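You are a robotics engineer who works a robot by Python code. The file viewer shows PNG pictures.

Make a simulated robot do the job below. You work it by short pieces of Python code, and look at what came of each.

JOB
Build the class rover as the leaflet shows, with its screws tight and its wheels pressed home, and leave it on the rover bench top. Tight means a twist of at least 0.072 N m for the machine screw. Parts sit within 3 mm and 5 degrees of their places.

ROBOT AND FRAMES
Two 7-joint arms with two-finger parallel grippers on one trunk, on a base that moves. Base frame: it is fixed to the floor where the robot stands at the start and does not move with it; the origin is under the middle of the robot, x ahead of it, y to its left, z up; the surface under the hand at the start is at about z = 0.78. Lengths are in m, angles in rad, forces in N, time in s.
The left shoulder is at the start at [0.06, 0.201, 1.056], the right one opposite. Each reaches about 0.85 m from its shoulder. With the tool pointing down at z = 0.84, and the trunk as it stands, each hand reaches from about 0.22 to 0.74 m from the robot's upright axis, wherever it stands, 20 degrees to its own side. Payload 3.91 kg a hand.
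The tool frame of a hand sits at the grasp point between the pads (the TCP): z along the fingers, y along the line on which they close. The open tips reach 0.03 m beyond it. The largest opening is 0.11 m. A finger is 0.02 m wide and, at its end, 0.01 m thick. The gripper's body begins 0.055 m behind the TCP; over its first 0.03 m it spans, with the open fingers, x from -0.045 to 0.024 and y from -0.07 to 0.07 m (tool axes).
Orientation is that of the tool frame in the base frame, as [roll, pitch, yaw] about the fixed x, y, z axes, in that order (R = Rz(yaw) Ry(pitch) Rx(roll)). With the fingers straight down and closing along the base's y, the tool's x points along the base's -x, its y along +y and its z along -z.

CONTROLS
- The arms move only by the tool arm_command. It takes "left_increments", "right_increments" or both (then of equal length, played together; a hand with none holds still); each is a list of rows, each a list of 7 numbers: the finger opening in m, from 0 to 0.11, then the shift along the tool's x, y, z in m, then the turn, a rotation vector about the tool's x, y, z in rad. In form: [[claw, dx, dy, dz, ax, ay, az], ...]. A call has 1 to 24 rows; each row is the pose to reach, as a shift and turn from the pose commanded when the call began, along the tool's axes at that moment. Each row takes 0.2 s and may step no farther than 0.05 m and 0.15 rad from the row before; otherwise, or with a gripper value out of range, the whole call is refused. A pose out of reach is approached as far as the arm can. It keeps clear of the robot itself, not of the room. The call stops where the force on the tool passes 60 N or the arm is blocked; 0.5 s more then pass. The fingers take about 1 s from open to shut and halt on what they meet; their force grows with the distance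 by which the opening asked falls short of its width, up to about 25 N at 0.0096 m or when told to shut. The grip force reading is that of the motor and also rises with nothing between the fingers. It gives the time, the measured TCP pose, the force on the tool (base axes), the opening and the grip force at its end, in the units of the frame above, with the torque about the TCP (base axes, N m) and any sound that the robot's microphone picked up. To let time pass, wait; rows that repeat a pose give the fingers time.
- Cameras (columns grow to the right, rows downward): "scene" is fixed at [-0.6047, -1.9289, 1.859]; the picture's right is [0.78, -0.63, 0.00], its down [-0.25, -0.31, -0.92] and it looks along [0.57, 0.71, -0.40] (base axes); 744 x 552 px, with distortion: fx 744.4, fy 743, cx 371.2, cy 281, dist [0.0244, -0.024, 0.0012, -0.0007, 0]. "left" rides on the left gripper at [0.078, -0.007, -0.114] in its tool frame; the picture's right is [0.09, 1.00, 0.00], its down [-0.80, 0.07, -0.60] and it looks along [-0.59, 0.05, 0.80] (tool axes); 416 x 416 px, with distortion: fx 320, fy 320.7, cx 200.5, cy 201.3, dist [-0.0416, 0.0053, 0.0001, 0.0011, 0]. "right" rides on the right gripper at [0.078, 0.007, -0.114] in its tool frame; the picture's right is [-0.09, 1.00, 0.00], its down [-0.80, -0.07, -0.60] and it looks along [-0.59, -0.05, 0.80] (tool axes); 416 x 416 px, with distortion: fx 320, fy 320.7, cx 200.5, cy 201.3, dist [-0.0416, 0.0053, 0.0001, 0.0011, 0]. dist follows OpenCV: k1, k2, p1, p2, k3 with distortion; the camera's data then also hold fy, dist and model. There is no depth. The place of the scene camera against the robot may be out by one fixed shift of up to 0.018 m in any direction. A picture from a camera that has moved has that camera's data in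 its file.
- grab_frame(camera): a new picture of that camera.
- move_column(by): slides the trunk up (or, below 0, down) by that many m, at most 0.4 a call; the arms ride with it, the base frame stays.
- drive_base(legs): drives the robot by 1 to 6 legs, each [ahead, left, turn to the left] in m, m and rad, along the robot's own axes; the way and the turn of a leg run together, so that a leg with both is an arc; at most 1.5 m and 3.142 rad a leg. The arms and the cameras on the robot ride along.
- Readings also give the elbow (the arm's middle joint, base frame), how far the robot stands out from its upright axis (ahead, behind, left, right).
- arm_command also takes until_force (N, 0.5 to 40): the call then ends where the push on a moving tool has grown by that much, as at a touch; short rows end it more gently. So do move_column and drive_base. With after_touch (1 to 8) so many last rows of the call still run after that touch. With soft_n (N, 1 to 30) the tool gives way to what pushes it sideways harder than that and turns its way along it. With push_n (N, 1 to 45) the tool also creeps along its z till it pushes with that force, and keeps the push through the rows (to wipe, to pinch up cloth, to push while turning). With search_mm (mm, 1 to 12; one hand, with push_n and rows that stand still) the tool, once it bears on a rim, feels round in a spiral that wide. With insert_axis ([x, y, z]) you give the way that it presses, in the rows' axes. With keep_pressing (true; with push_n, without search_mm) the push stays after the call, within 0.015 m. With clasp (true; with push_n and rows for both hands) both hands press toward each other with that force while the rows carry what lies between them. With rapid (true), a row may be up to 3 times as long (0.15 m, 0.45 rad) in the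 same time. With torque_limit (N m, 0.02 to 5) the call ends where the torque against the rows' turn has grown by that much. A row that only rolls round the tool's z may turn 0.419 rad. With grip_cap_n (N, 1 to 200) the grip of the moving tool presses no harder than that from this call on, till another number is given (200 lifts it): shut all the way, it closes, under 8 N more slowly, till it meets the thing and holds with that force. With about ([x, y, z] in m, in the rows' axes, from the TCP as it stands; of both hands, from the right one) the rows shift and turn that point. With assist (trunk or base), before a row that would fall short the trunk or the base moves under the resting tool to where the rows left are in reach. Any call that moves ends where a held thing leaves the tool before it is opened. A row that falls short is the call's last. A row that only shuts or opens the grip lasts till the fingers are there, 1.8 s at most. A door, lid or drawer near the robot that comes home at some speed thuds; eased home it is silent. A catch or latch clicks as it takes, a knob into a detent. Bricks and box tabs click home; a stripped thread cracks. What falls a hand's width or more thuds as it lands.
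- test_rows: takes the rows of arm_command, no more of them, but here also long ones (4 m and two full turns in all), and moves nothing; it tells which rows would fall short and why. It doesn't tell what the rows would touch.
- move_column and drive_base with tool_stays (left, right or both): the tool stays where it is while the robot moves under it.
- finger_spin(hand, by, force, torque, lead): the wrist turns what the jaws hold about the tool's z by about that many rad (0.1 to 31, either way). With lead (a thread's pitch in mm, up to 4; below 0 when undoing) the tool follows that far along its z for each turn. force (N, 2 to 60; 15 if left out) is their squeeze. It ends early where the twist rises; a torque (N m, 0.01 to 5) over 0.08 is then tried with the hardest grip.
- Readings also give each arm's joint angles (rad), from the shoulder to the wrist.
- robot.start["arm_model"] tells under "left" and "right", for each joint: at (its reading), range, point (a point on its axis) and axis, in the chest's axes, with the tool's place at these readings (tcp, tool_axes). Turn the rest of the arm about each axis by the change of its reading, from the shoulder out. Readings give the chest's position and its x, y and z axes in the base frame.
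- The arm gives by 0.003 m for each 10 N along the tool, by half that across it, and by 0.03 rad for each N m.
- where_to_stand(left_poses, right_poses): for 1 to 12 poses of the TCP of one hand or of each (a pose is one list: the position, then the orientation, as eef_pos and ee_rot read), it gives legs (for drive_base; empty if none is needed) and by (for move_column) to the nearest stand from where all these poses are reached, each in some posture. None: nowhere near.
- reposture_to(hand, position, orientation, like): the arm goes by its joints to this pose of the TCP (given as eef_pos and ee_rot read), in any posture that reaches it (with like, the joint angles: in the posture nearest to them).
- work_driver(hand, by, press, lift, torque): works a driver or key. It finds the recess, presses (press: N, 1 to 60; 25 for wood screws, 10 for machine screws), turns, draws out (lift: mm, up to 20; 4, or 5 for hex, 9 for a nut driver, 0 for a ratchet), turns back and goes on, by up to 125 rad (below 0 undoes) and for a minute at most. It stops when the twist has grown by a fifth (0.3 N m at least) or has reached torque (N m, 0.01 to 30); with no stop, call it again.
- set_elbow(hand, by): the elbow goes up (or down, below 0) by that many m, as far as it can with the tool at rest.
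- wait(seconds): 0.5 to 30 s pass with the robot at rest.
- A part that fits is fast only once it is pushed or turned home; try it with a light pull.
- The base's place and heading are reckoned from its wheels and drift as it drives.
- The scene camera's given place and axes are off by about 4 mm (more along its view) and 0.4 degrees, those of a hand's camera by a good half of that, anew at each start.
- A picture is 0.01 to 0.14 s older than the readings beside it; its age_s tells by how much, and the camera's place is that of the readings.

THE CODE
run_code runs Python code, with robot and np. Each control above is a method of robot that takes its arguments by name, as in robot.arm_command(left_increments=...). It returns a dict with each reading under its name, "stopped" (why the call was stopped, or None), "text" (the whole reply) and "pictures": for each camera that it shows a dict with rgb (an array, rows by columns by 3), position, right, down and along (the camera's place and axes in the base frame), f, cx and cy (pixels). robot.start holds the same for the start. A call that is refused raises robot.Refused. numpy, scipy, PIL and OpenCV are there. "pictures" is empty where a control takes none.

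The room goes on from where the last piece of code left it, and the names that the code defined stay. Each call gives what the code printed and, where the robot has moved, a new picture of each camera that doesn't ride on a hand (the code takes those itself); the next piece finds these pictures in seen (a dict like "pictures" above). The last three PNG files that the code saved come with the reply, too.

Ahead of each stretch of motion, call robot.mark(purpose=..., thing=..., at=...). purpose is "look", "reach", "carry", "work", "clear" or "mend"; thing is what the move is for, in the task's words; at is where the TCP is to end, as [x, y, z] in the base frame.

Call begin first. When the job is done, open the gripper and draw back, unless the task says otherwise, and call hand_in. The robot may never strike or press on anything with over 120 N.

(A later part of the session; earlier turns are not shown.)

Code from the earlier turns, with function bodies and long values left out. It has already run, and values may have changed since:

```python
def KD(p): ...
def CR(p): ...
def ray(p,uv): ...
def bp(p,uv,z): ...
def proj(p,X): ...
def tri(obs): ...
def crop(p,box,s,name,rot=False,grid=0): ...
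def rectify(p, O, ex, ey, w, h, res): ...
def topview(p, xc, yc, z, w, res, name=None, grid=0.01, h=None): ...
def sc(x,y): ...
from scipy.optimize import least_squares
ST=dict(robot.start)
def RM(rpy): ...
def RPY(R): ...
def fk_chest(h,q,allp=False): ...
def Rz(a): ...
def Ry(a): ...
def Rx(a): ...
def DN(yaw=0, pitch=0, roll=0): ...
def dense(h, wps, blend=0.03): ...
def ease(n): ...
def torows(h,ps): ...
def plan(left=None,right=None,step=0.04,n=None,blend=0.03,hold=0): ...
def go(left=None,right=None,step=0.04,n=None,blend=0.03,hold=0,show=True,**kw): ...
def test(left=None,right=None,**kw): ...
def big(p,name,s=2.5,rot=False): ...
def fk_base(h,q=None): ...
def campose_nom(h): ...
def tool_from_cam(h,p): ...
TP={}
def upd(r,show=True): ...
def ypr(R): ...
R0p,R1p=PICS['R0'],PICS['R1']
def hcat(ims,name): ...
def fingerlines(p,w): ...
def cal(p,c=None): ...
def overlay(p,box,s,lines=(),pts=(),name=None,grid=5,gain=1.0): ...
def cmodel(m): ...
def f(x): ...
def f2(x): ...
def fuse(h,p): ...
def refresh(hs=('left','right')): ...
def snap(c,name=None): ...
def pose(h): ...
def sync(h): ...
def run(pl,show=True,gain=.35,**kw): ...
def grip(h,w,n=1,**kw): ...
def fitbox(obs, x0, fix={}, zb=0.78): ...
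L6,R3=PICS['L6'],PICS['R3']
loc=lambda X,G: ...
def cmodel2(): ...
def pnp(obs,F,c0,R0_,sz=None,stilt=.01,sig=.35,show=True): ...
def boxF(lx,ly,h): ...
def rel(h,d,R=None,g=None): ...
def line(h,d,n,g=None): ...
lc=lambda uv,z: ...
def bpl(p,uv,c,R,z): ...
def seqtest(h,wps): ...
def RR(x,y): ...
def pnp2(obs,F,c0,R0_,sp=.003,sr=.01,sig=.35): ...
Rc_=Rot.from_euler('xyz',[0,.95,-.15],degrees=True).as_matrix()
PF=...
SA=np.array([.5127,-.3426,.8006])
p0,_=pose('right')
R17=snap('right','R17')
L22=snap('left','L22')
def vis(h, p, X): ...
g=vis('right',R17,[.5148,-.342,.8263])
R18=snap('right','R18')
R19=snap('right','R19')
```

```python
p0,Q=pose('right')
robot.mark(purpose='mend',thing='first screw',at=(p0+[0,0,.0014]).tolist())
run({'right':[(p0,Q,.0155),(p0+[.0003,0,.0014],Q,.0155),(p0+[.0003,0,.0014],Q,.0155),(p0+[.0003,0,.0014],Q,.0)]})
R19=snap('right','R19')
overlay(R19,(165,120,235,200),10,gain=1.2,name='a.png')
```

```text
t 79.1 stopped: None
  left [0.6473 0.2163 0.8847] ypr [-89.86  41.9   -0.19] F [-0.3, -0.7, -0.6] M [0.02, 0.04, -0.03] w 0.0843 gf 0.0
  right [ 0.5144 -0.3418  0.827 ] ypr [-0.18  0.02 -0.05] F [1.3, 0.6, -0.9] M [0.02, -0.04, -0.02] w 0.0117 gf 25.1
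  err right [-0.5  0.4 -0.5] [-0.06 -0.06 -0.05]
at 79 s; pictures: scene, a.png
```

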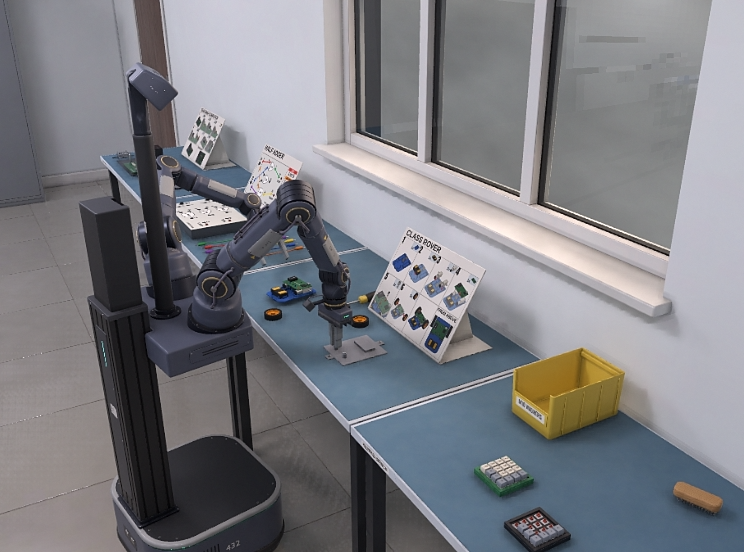

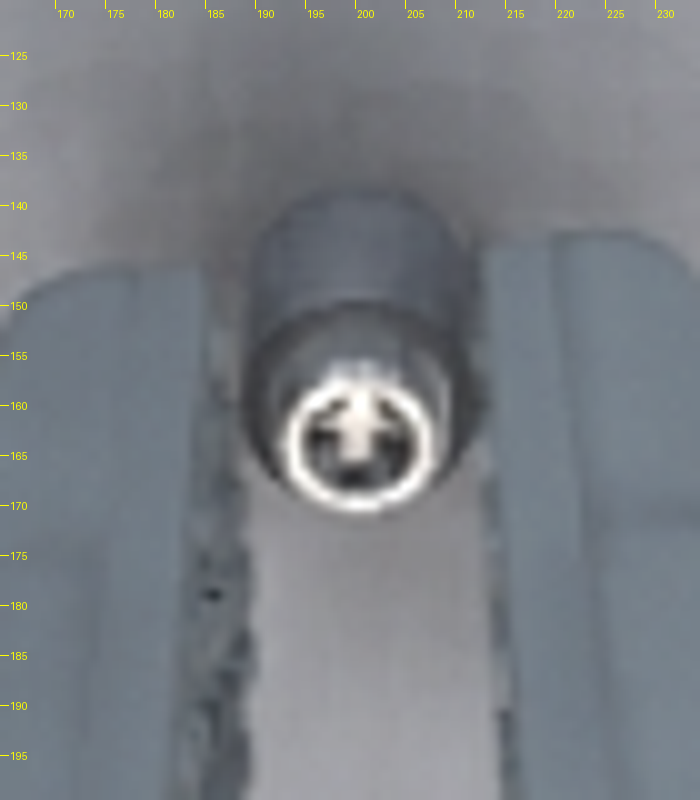

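```python
p0,Q=pose('right')
run({'right':[(p0,Q,.0155),(p0+[-.0008,0,.0015],Q,.0155),(p0+[-.0008,0,.0015],Q,.0155),(p0+[-.0008,0,.0015],Q,.0)]})
R19=snap('right','R19')
overlay(R19,(165,120,235,200),10,gain=1.2,name='a.png')
```

```text
t 80.3 stopped: None
  left [0.6472 0.2162 0.8847] ypr [-89.87  41.9   -0.19] F [-0.6, 0.0, -0.5] M [-0.01, -0.01, 0.01] w 0.0843 gf 0.0
  right [ 0.5132 -0.3422  0.8283] ypr [-0.1  -0.16 -0.08] F [1.0, -0.6, 1.7] M [0.0, -0.01, -0.03] w 0.0075 gf 25.0
  err right [-0.7 -0.1 -0.6] [-0.08  0.14  0.05]
at 80 s; pictures: scene, a.png
```

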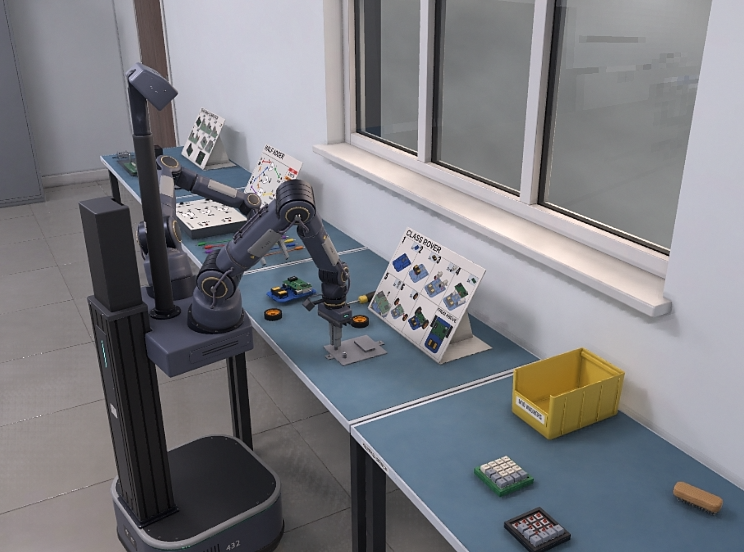

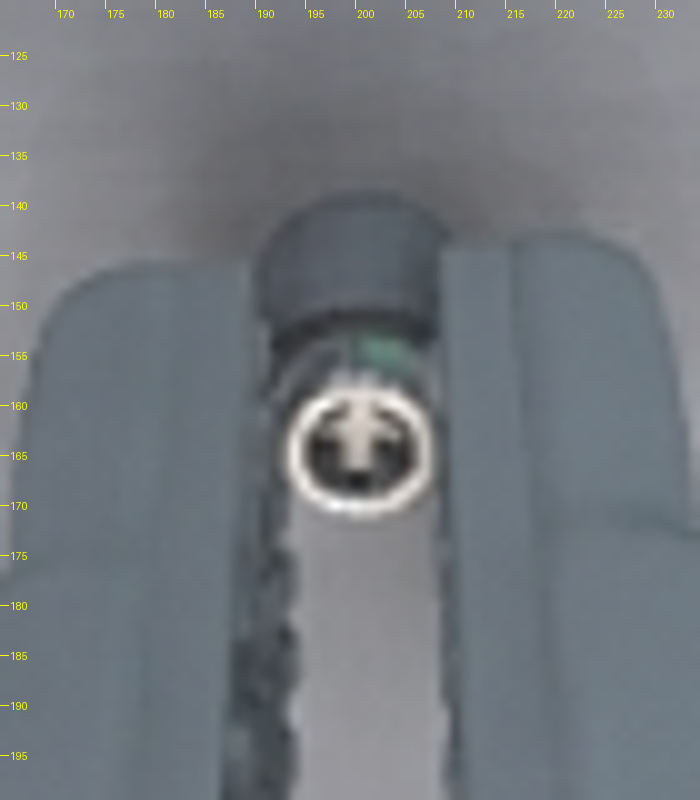

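```python
ZS=pose('right')[0][2]
robot.mark(purpose='carry',thing='first screw',at=[0.667,0.066,0.866])
r=run(line('right',[0,0,.018],4),until_force=8)
R20=snap('right','R20')
overlay(R20,(165,110,235,190),10,gain=1.2,name='a.png')
if not r['stopped'] and ST['right_grip_width']>.005:
    g=np.array([.6671,.066,.867]);p0,_=pose('right')
    go(right=[(p0+[0,0,.035],),(g+[0,-.03,.022],Rc_@DN(0)),(g+[0,0,.012],),(g,)],step=.045,blend=.02)
    R21=snap('right','R21');L23=snap('left','L23')
    overlay(R21,(145,65,255,190),9,gain=1.2,name='b.png');overlay(L23,(165,140,250,210),14,name='c.png',gain=1.2)
```

```text
t 81.6 stopped: None
  left [0.6472 0.2163 0.8848] ypr [-89.87  41.9   -0.19] F [-0.5, 0.7, -0.7] M [0.03, 0.02, -0.03] w 0.0843 gf 0.0
  right [ 0.5146 -0.3425  0.8477] ypr [-0.14 -0.14 -0.13] F [1.1, -0.6, -0.3] M [-0.02, 0.0, -0.03] w 0.0075 gf 25.1
  err right [ 0.9 -0.4  1.1] [-0.1   0.08 -0.01]
t 85.5 stopped: None
  left [0.6472 0.2166 0.8845] ypr [-89.95  42.01  -0.2 ] F [-0.1, 0.0, 0.4] M [-0.02, 0.02, -0.04] w 0.0843 gf 0.0
  right [0.6663 0.0679 0.8662] ypr [-0.28 -0.93 -0.19] F [0.2, 0.9, 0.1] M [0.02, 0.02, 0.01] w 0.0075 gf 25.2
  err right [-0.8  1.9 -0.8] [-0.19 -0.02 -0.13]
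at 86 s; pictures: scene, a.png, b.png, c.png
```

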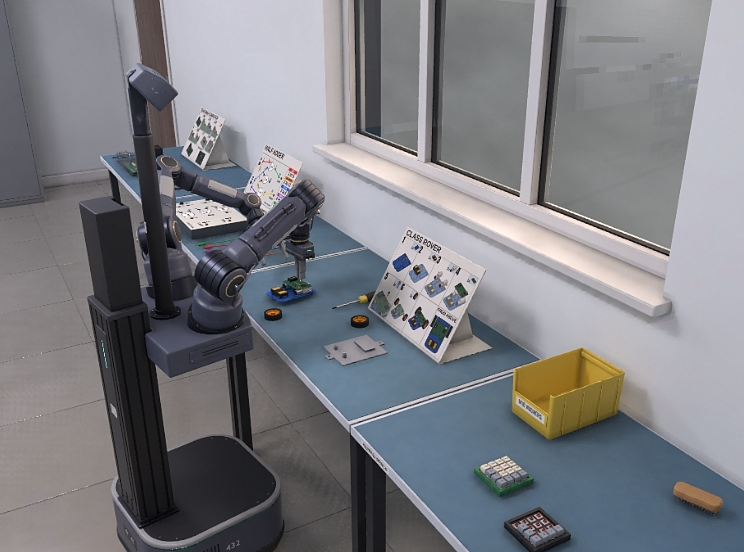

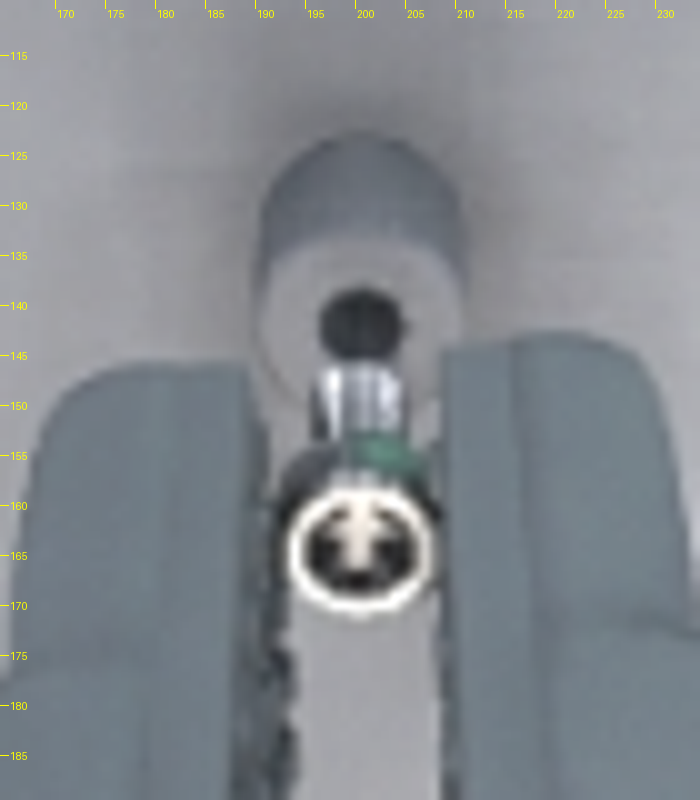

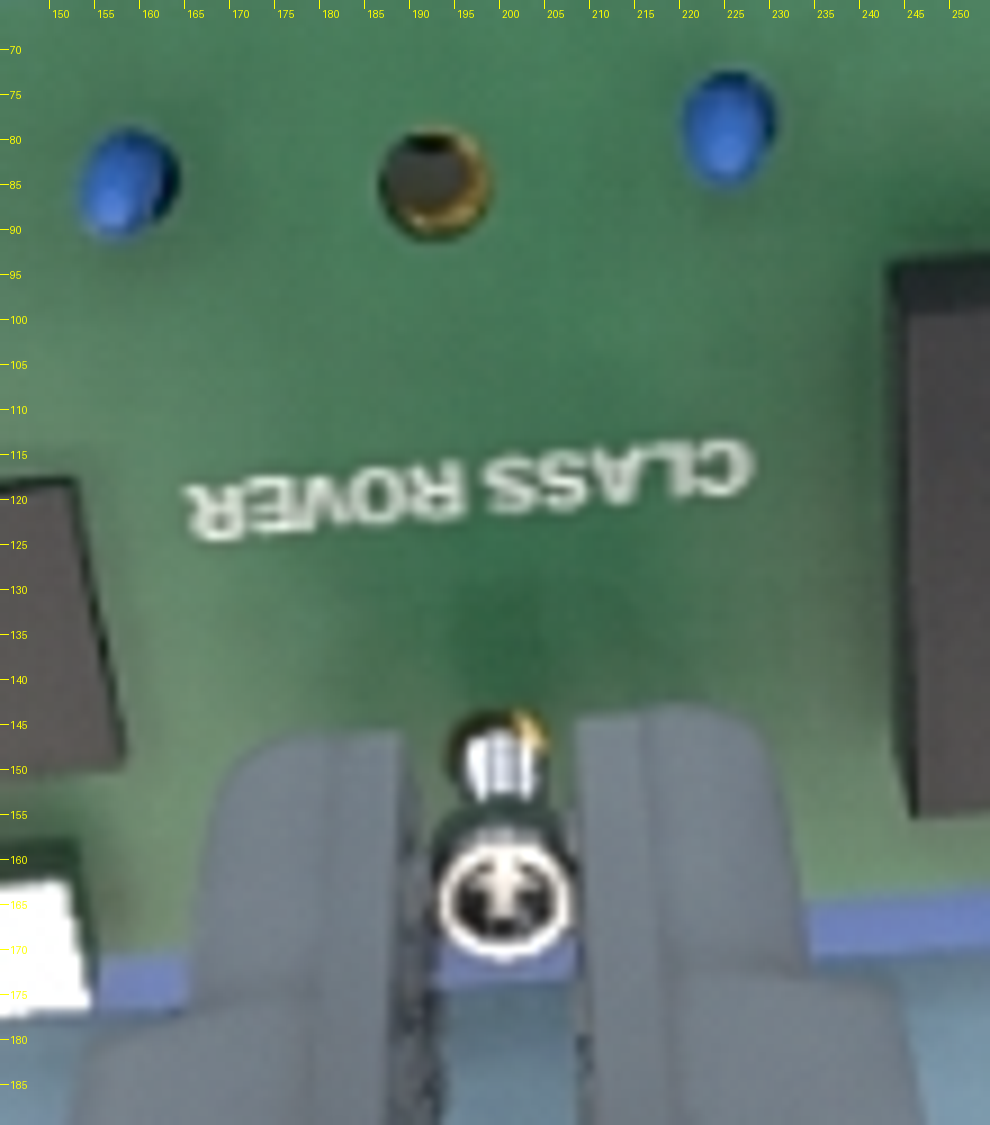

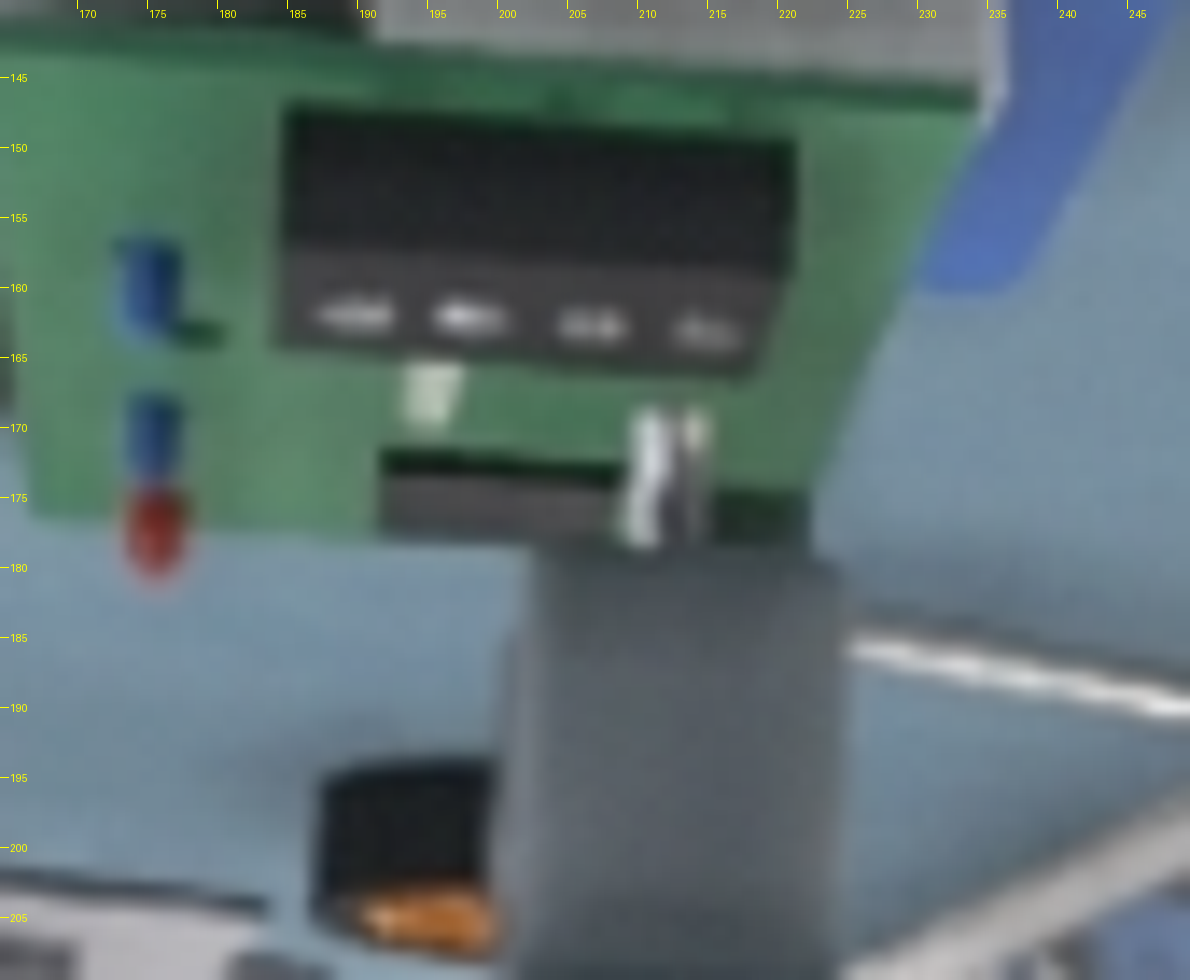

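```python
def ray_in(p,uv,b,Rb): return (p['position']-b)@Rb,ray(p,uv)[0]@Rb
def meet(rs):
    A=np.zeros((3,3));v=np.zeros(3)
    for o,d in rs: M=np.eye(3)-np.outer(d,d);A+=M;v+=M@o
    X=np.linalg.solve(A,v);return X,[round(float(np.linalg.norm(np.cross(X-o,d)))*1000,2) for o,d in rs]
bR,RbR=pnp([(R21,dict(h1=(159,84.5),hc=(193,85.2),h2=(225.6,78.2),hb=(199.8,148.5)))],PF,[.633,.066,.818],Rc_,sz=.001,stilt=.003)
bL,RbL=pnp2([(L23,dict(c2=(162.4,143),c3=(234,147.3),c1=(166.6,176.4),hc=(177.8,163.3)))],PF,bR,RbR,sp=.003,sr=.004)
X,e=meet([ray_in(R21,(200,148.8),bR,RbR),ray_in(L23,(212.3,168.6),bL,RbL)]);print(X*1000,e,proj(L23,bL+RbL@PF['hb']))
t,R=R21['tcp'];print('tip in tool',R.T@(bR+RbR@X-t)*1000)
overlay(R21,(180,135,220,175),25,gain=1.2,name='a.png')
```

```text
pos [0.6336 0.0669 0.8184] rot [0.01 0.95 0.24] rms px 0.18 sd mm [0.2  0.1  0.61]
d [-2.16 -4.7   2.68] drot [-0.2   0.13 -0.04] rms 0.29
[32.7508  0.3473  3.4554] [0.29, 0.29] [213.4423 165.1434]
tip in tool [-0.8071 -0.3466 44.8487]
at 86 s; pictures: a.png
```

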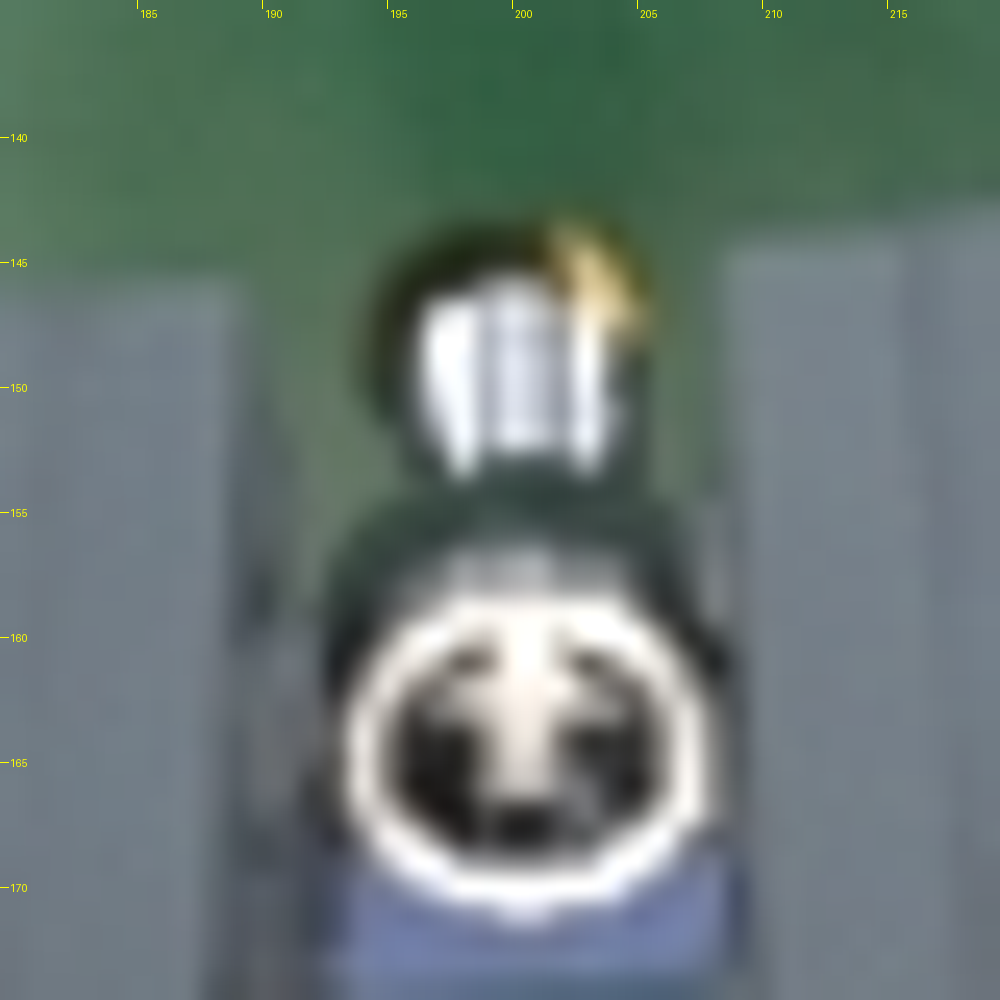

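```python
p0,Q=pose('right');z0=TP['right'][0][2]
pl={'right':[(p0+RbR@[.0011,-.0007,-d],Q,0) for d in(.001,.002,.0035,.005,.006,.007,.008,.009,.010,.011)]}
run(pl,until_force=3)
R22=snap('right','R22');L24=snap('left','L24')
hcat([overlay(R22,(180,135,220,175),18,gain=1.2),overlay(L24,(190,150,235,190),18,gain=1.2)],'a.png')
overlay(R22,(145,65,255,190),9,gain=1.2,name='b.png')
print(z0-TP['right'][0][2])
```

```text
t 88.0 stopped: None
  left [0.6472 0.2166 0.8846] ypr [-89.82  41.86  -0.18] F [0.3, -0.8, -0.2] M [-0.03, -0.01, 0.0] w 0.0843 gf 0.0
  right [0.6675 0.0658 0.8559] ypr [-0.25 -0.96 -0.28] F [-0.3, -0.6, 0.5] M [-0.03, -0.01, 0.02] w 0.0075 gf 25.2
  err right [-0.3 -0.1  0.2] [-0.22  0.02 -0.05]
0.01031723464345502
at 88 s; pictures: scene, a.png, b.png
```

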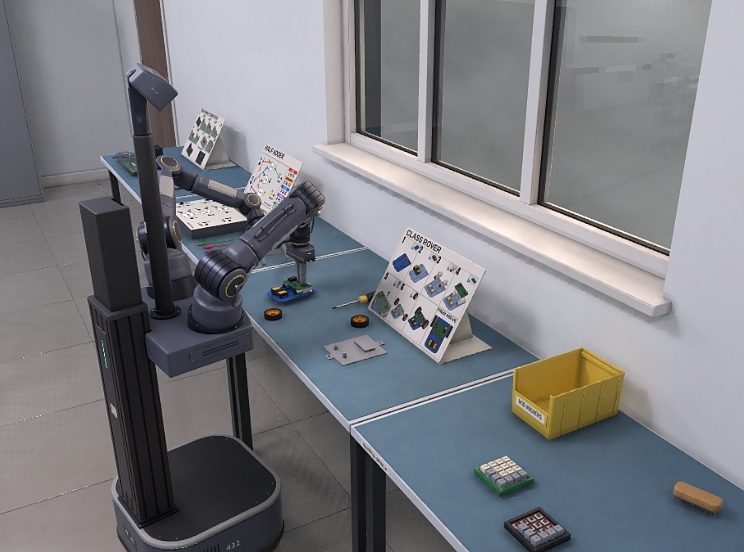

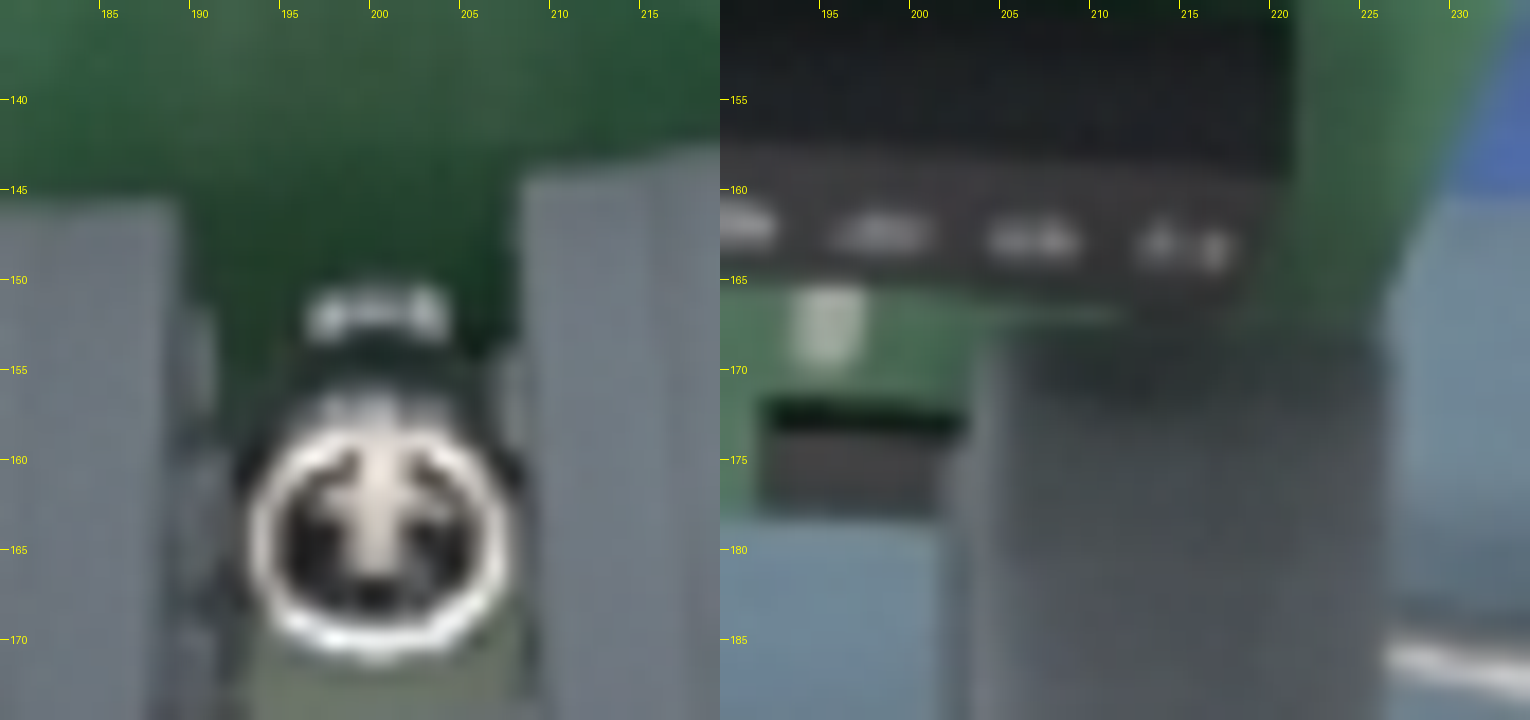

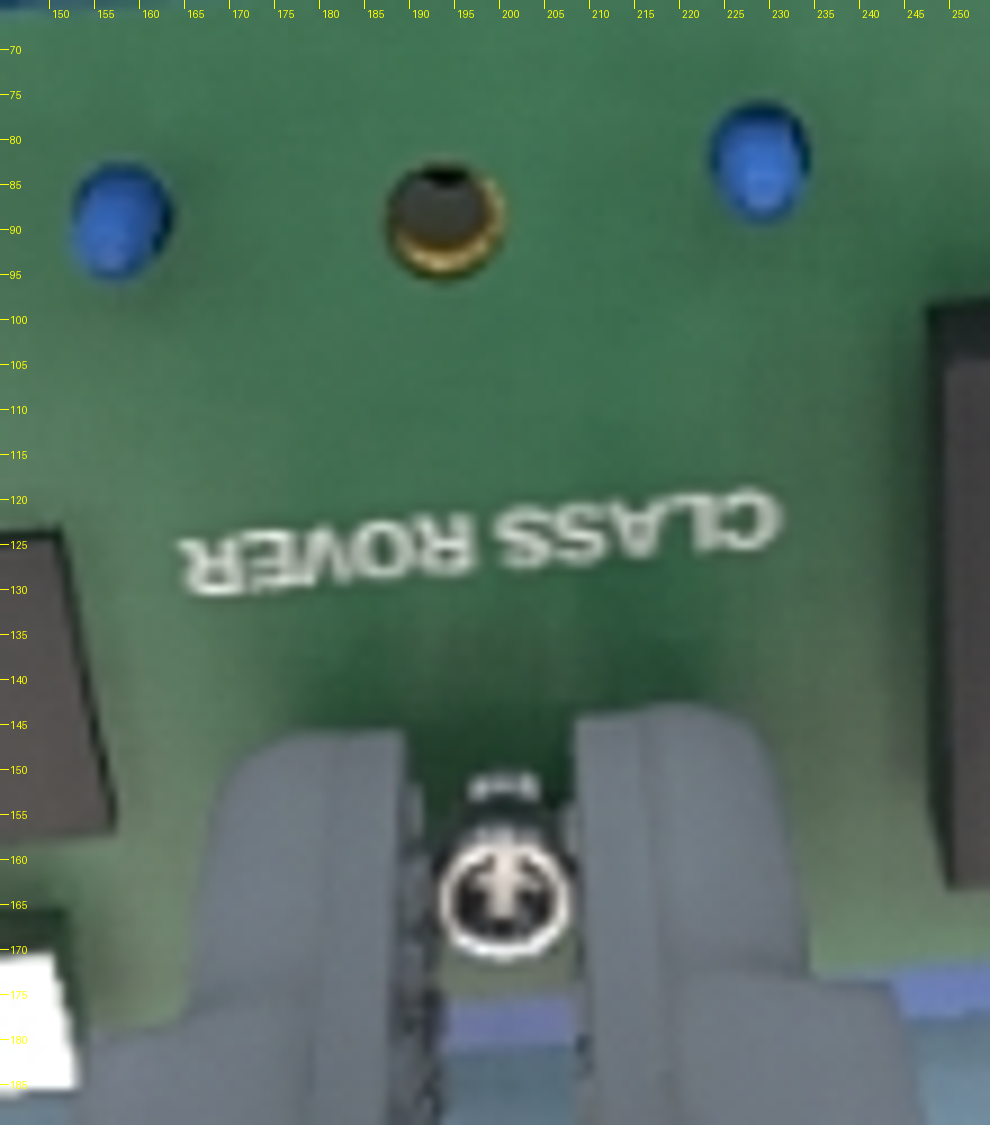

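```python
p0,Q=pose('right');z1=TP['right'][0][2]
pl={'right':[(p0+RbR@[0,0,-d],Q,0) for d in np.arange(1,10)*.0009]}
run(pl,until_force=3)
R22=snap('right','R22');L24=snap('left','L24')
hcat([overlay(R22,(180,135,220,175),18,gain=1.2),overlay(L24,(190,150,235,190),18,gain=1.2)],'a.png')
print(z1-TP['right'][0][2])
```

```text
t 89.5 stopped: stopped in row 5 (right hand): the force on the tool changed by as much as was asked; the commanded pose now lies on the row's line, as far along as the tool got
  left [0.6473 0.2166 0.8845] ypr [-89.87  42.01  -0.18] F [-0.6, 0.2, -0.4] M [0.0, 0.06, 0.01] w 0.0843 gf 0.1
  right [0.668  0.0662 0.8545] ypr [-0.23 -0.97 -0.28] F [-0.6, -0.7, -0.2] M [0.0, 0.01, -0.01] w 0.0075 gf 24.6
  > stopped in row 5 (right hand): the force on the tool changed by as much as was asked; the commanded pose now lies on the row's line, as far along as the tool got
  err right [0.5 0.3 6.8] [-0.14  0.02 -0.02]
0.0014065394797813102
at 89 s; pictures: scene, a.png
```

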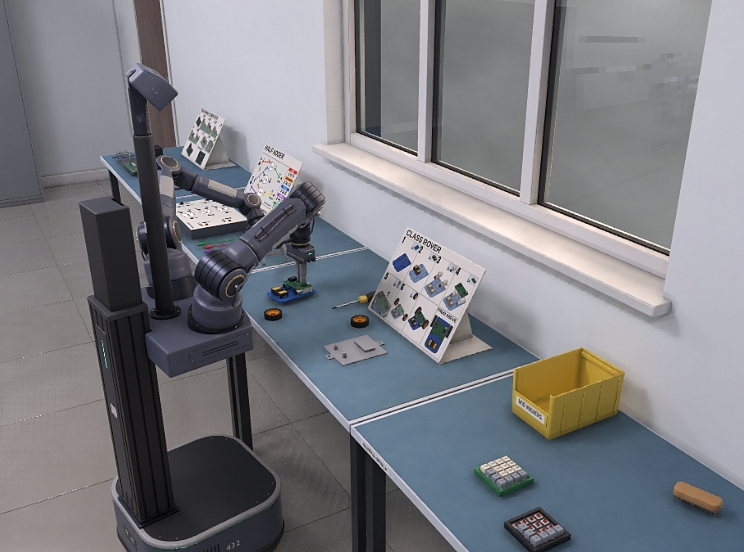

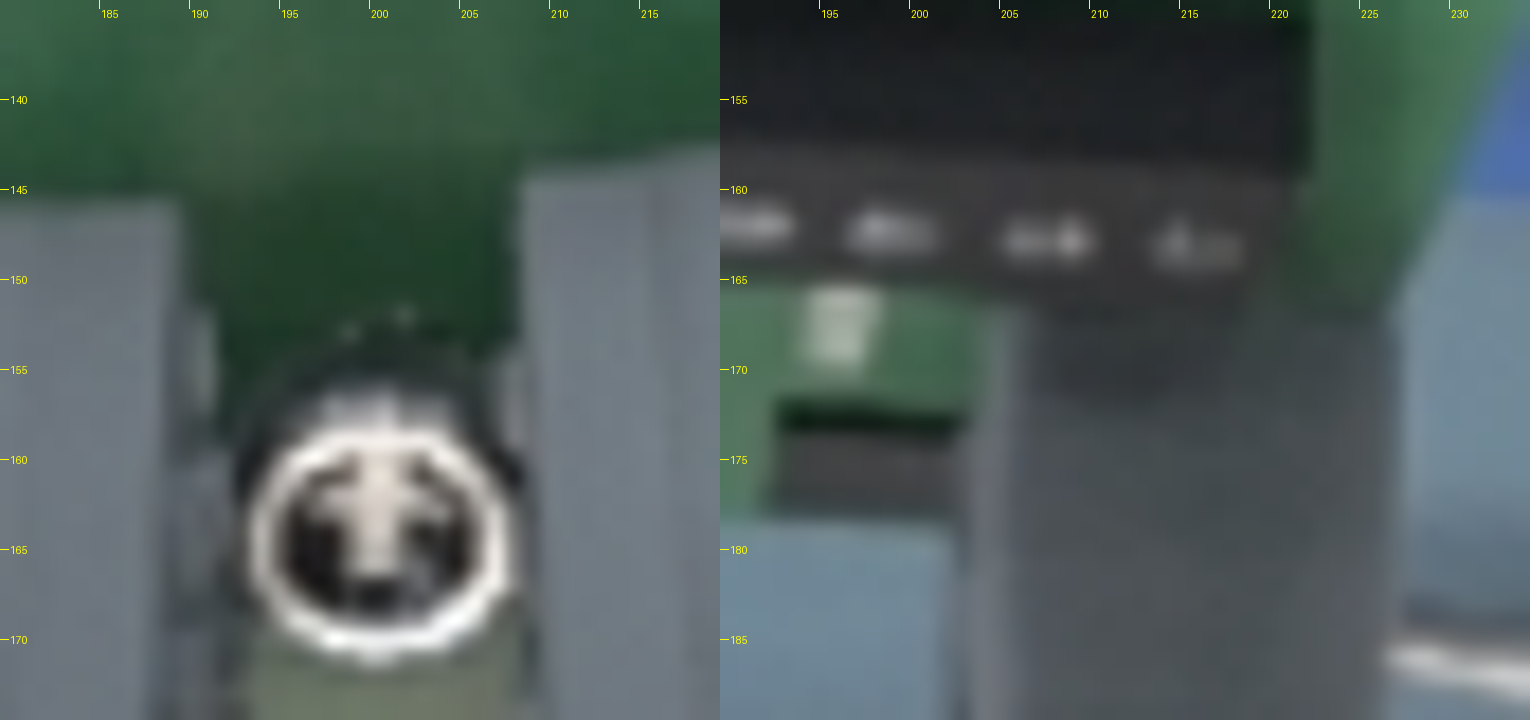

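```python
print(ZS)
robot.mark(purpose='clear',thing='first screw',at=[0.668,0.066,0.885])
grip('right',.018,show=False)
SB=np.array([.5050,-.3970,.8005])
g=SB+[0,0,.040]
robot.mark(purpose='reach',thing='second screw',at=g.tolist())
p0,_=pose('right')
go(right=[(p0+[0,0,.035],),(g+[0,.03,.04],DN(0),.018),(g+[0,0,.02],),(g,)],step=.045,blend=.02)
R23=snap('right','R23');L25=snap('left','L25')
overlay(R23,(165,120,235,190),13,name='a.png',pts=[SB]);overlay(L25,(165,140,250,210),14,name='b.png',gain=1.2)
```

```text
0.8286265613913153
t 94.2 stopped: None
  left [0.6483 0.2147 0.8845] ypr [-89.83  41.93  -0.08] F [0.4, -0.4, -0.3] M [0.0, 0.0, 0.0] w 0.0843 gf 0.1
  right [ 0.5052 -0.3976  0.839 ] ypr [ 0.04 -0.01  0.27] F [0.2, 0.1, -0.5] M [0.03, -0.02, 0.01] w 0.0178 gf 0.1
  err right [ 0.2 -0.6 -1.5] [0.27 0.01 0.04]
at 94 s; pictures: scene, a.png, b.png
```

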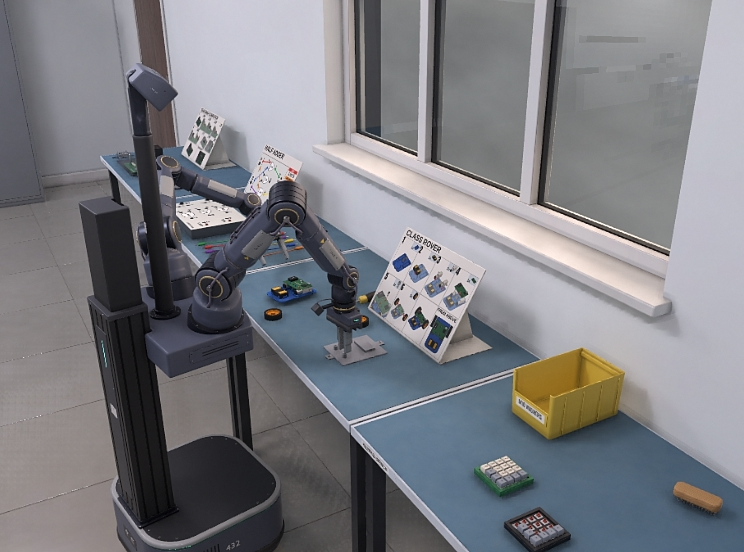

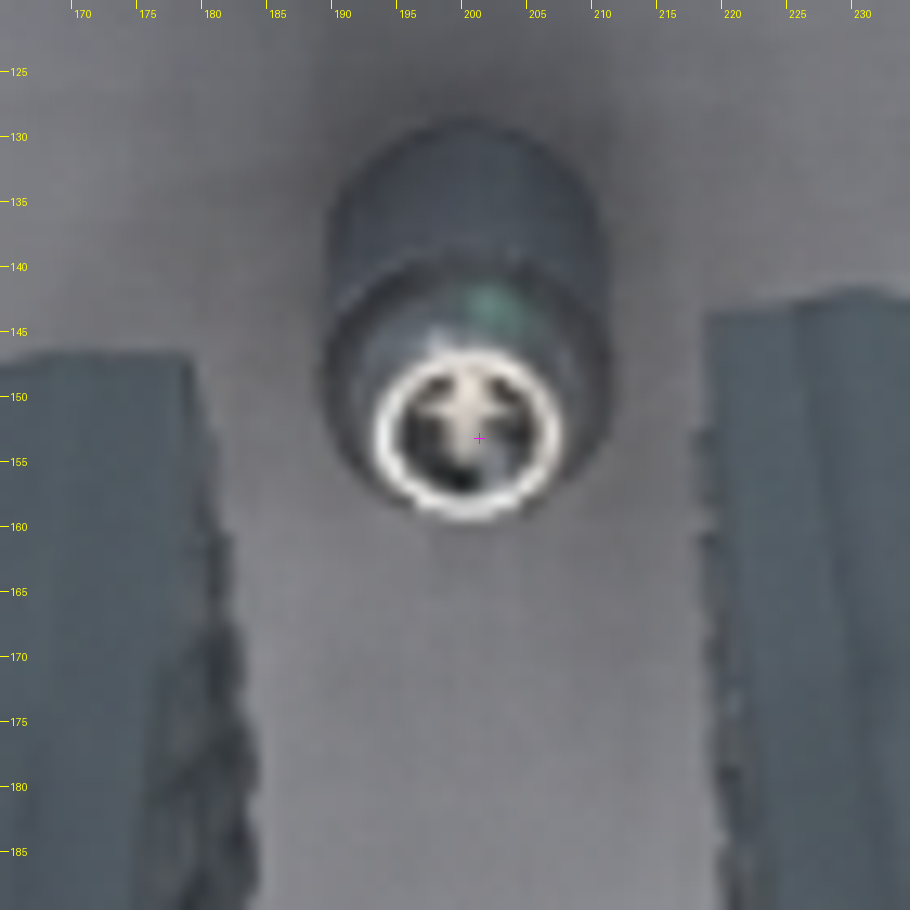

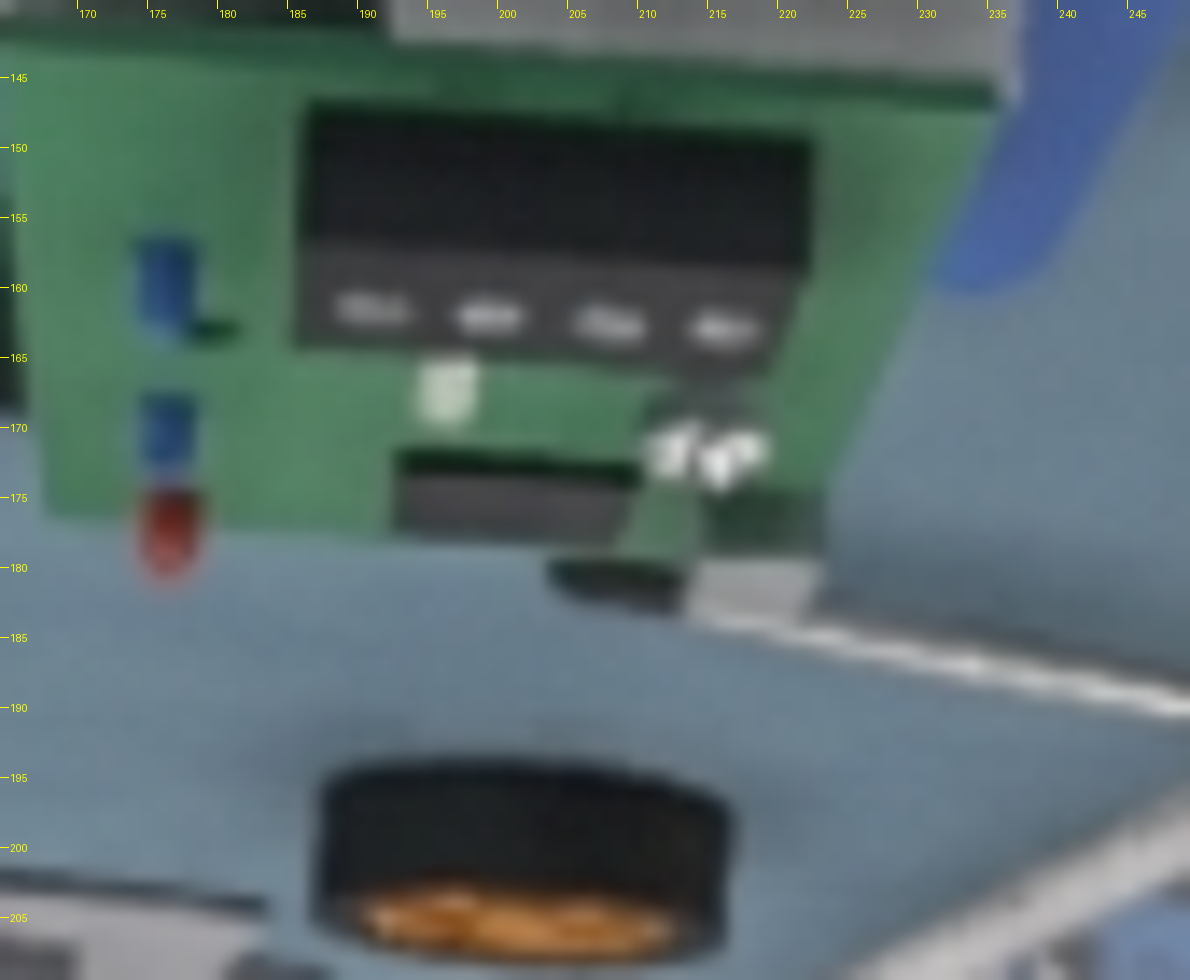

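```python
X=bp(R23,(200.5,153),.8018);print(X,pose('right')[0])
g=vis('right',R23,[X[0],X[1],.8285])
go(right=[(g+[0,0,.004],None,.016),(g,)],n=3,blend=.003)
grip('right',0.0)
R24=snap('right','R24')
overlay(R24,(165,120,235,200),10,gain=1.2,name='a.png')
```

```text
[ 0.5041 -0.3974  0.8018] [ 0.5051 -0.3972  0.84  ]
t 96.1 stopped: None
  left [0.6483 0.2148 0.8845] ypr [-89.83  41.94  -0.08] F [-0.3, -0.1, 0.1] M [0.0, 0.04, 0.0] w 0.0843 gf 0.0
  right [ 0.5043 -0.3964  0.8283] ypr [ 0.07 -0.25  0.13] F [0.1, -0.2, 0.6] M [-0.02, 0.01, 0.01] w 0.0276 gf 0.0
  err right [ 0.3  0.5 -1.2] [0.04 0.25 0.06]
t 96.7 stopped: None
  left [0.6483 0.2146 0.8846] ypr [-89.83  41.93  -0.07] F [-0.9, -0.2, 0.6] M [0.03, -0.01, -0.01] w 0.0843 gf 0.0
  right [ 0.5046 -0.3973  0.829 ] ypr [ 0.07 -0.28  0.07] F [-0.1, -1.6, 1.2] M [-0.05, 0.01, 0.0] w 0.0075 gf 25.6
  err right [ 0.5 -0.6 -0.1] [-0.04  0.19  0.03]
at 97 s; pictures: scene, a.png
```

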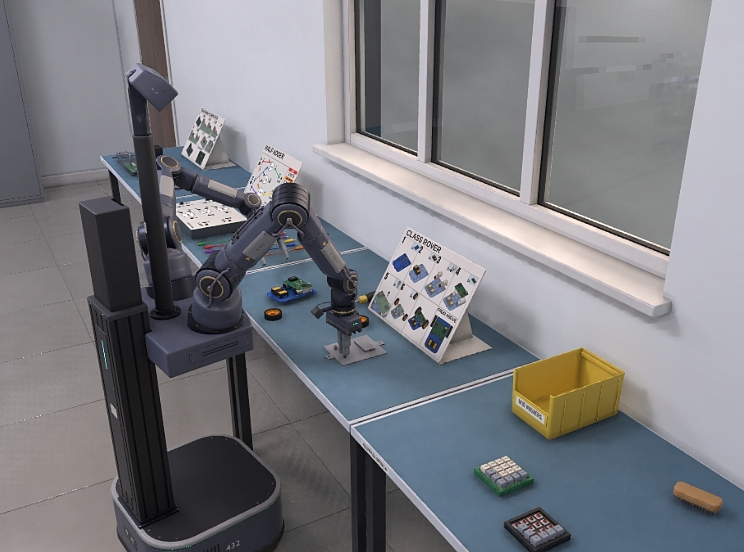

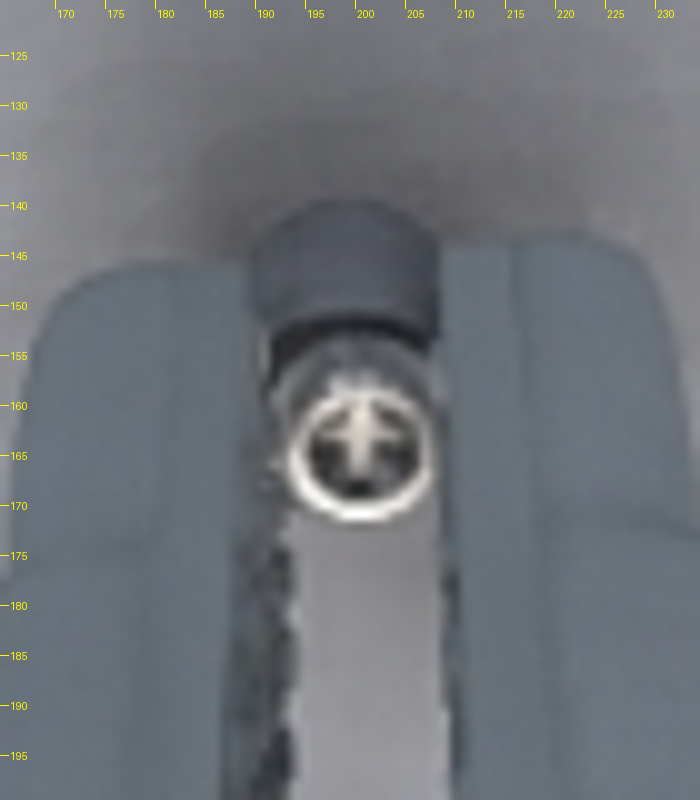

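```python
g=np.array([.634,.066,.8685]);p0,_=pose('right')
robot.mark(purpose='carry',thing='second screw',at=g.tolist())
go(right=[(p0+[0,0,.055],),(g+[0,-.03,.025],Rc_@DN(90)),(g+[0,0,.015],),(g,)],step=.045,blend=.018)
R25=snap('right','R25');L26=snap('left','L26')
overlay(R25,(115,105,240,200),10,gain=1.2,name='a.png');overlay(L26,(155,135,240,205),14,name='b.png',gain=1.2)
```

```text
t 101.1 stopped: None
  left [0.6474 0.2169 0.884 ] ypr [-89.86  41.92  -0.1 ] F [-0.2, -0.4, 0.8] M [-0.01, -0.02, -0.02] w 0.0843 gf 0.1
  right [0.6333 0.0651 0.8696] ypr [89.89  0.3   0.76] F [0.1, 0.4, -0.4] M [0.0, 0.0, 0.0] w 0.0075 gf 25.8
  err right [-0.7 -0.9  1.1] [ 0.3  -0.19  0.04]
at 101 s; pictures: scene, a.png, b.png
```

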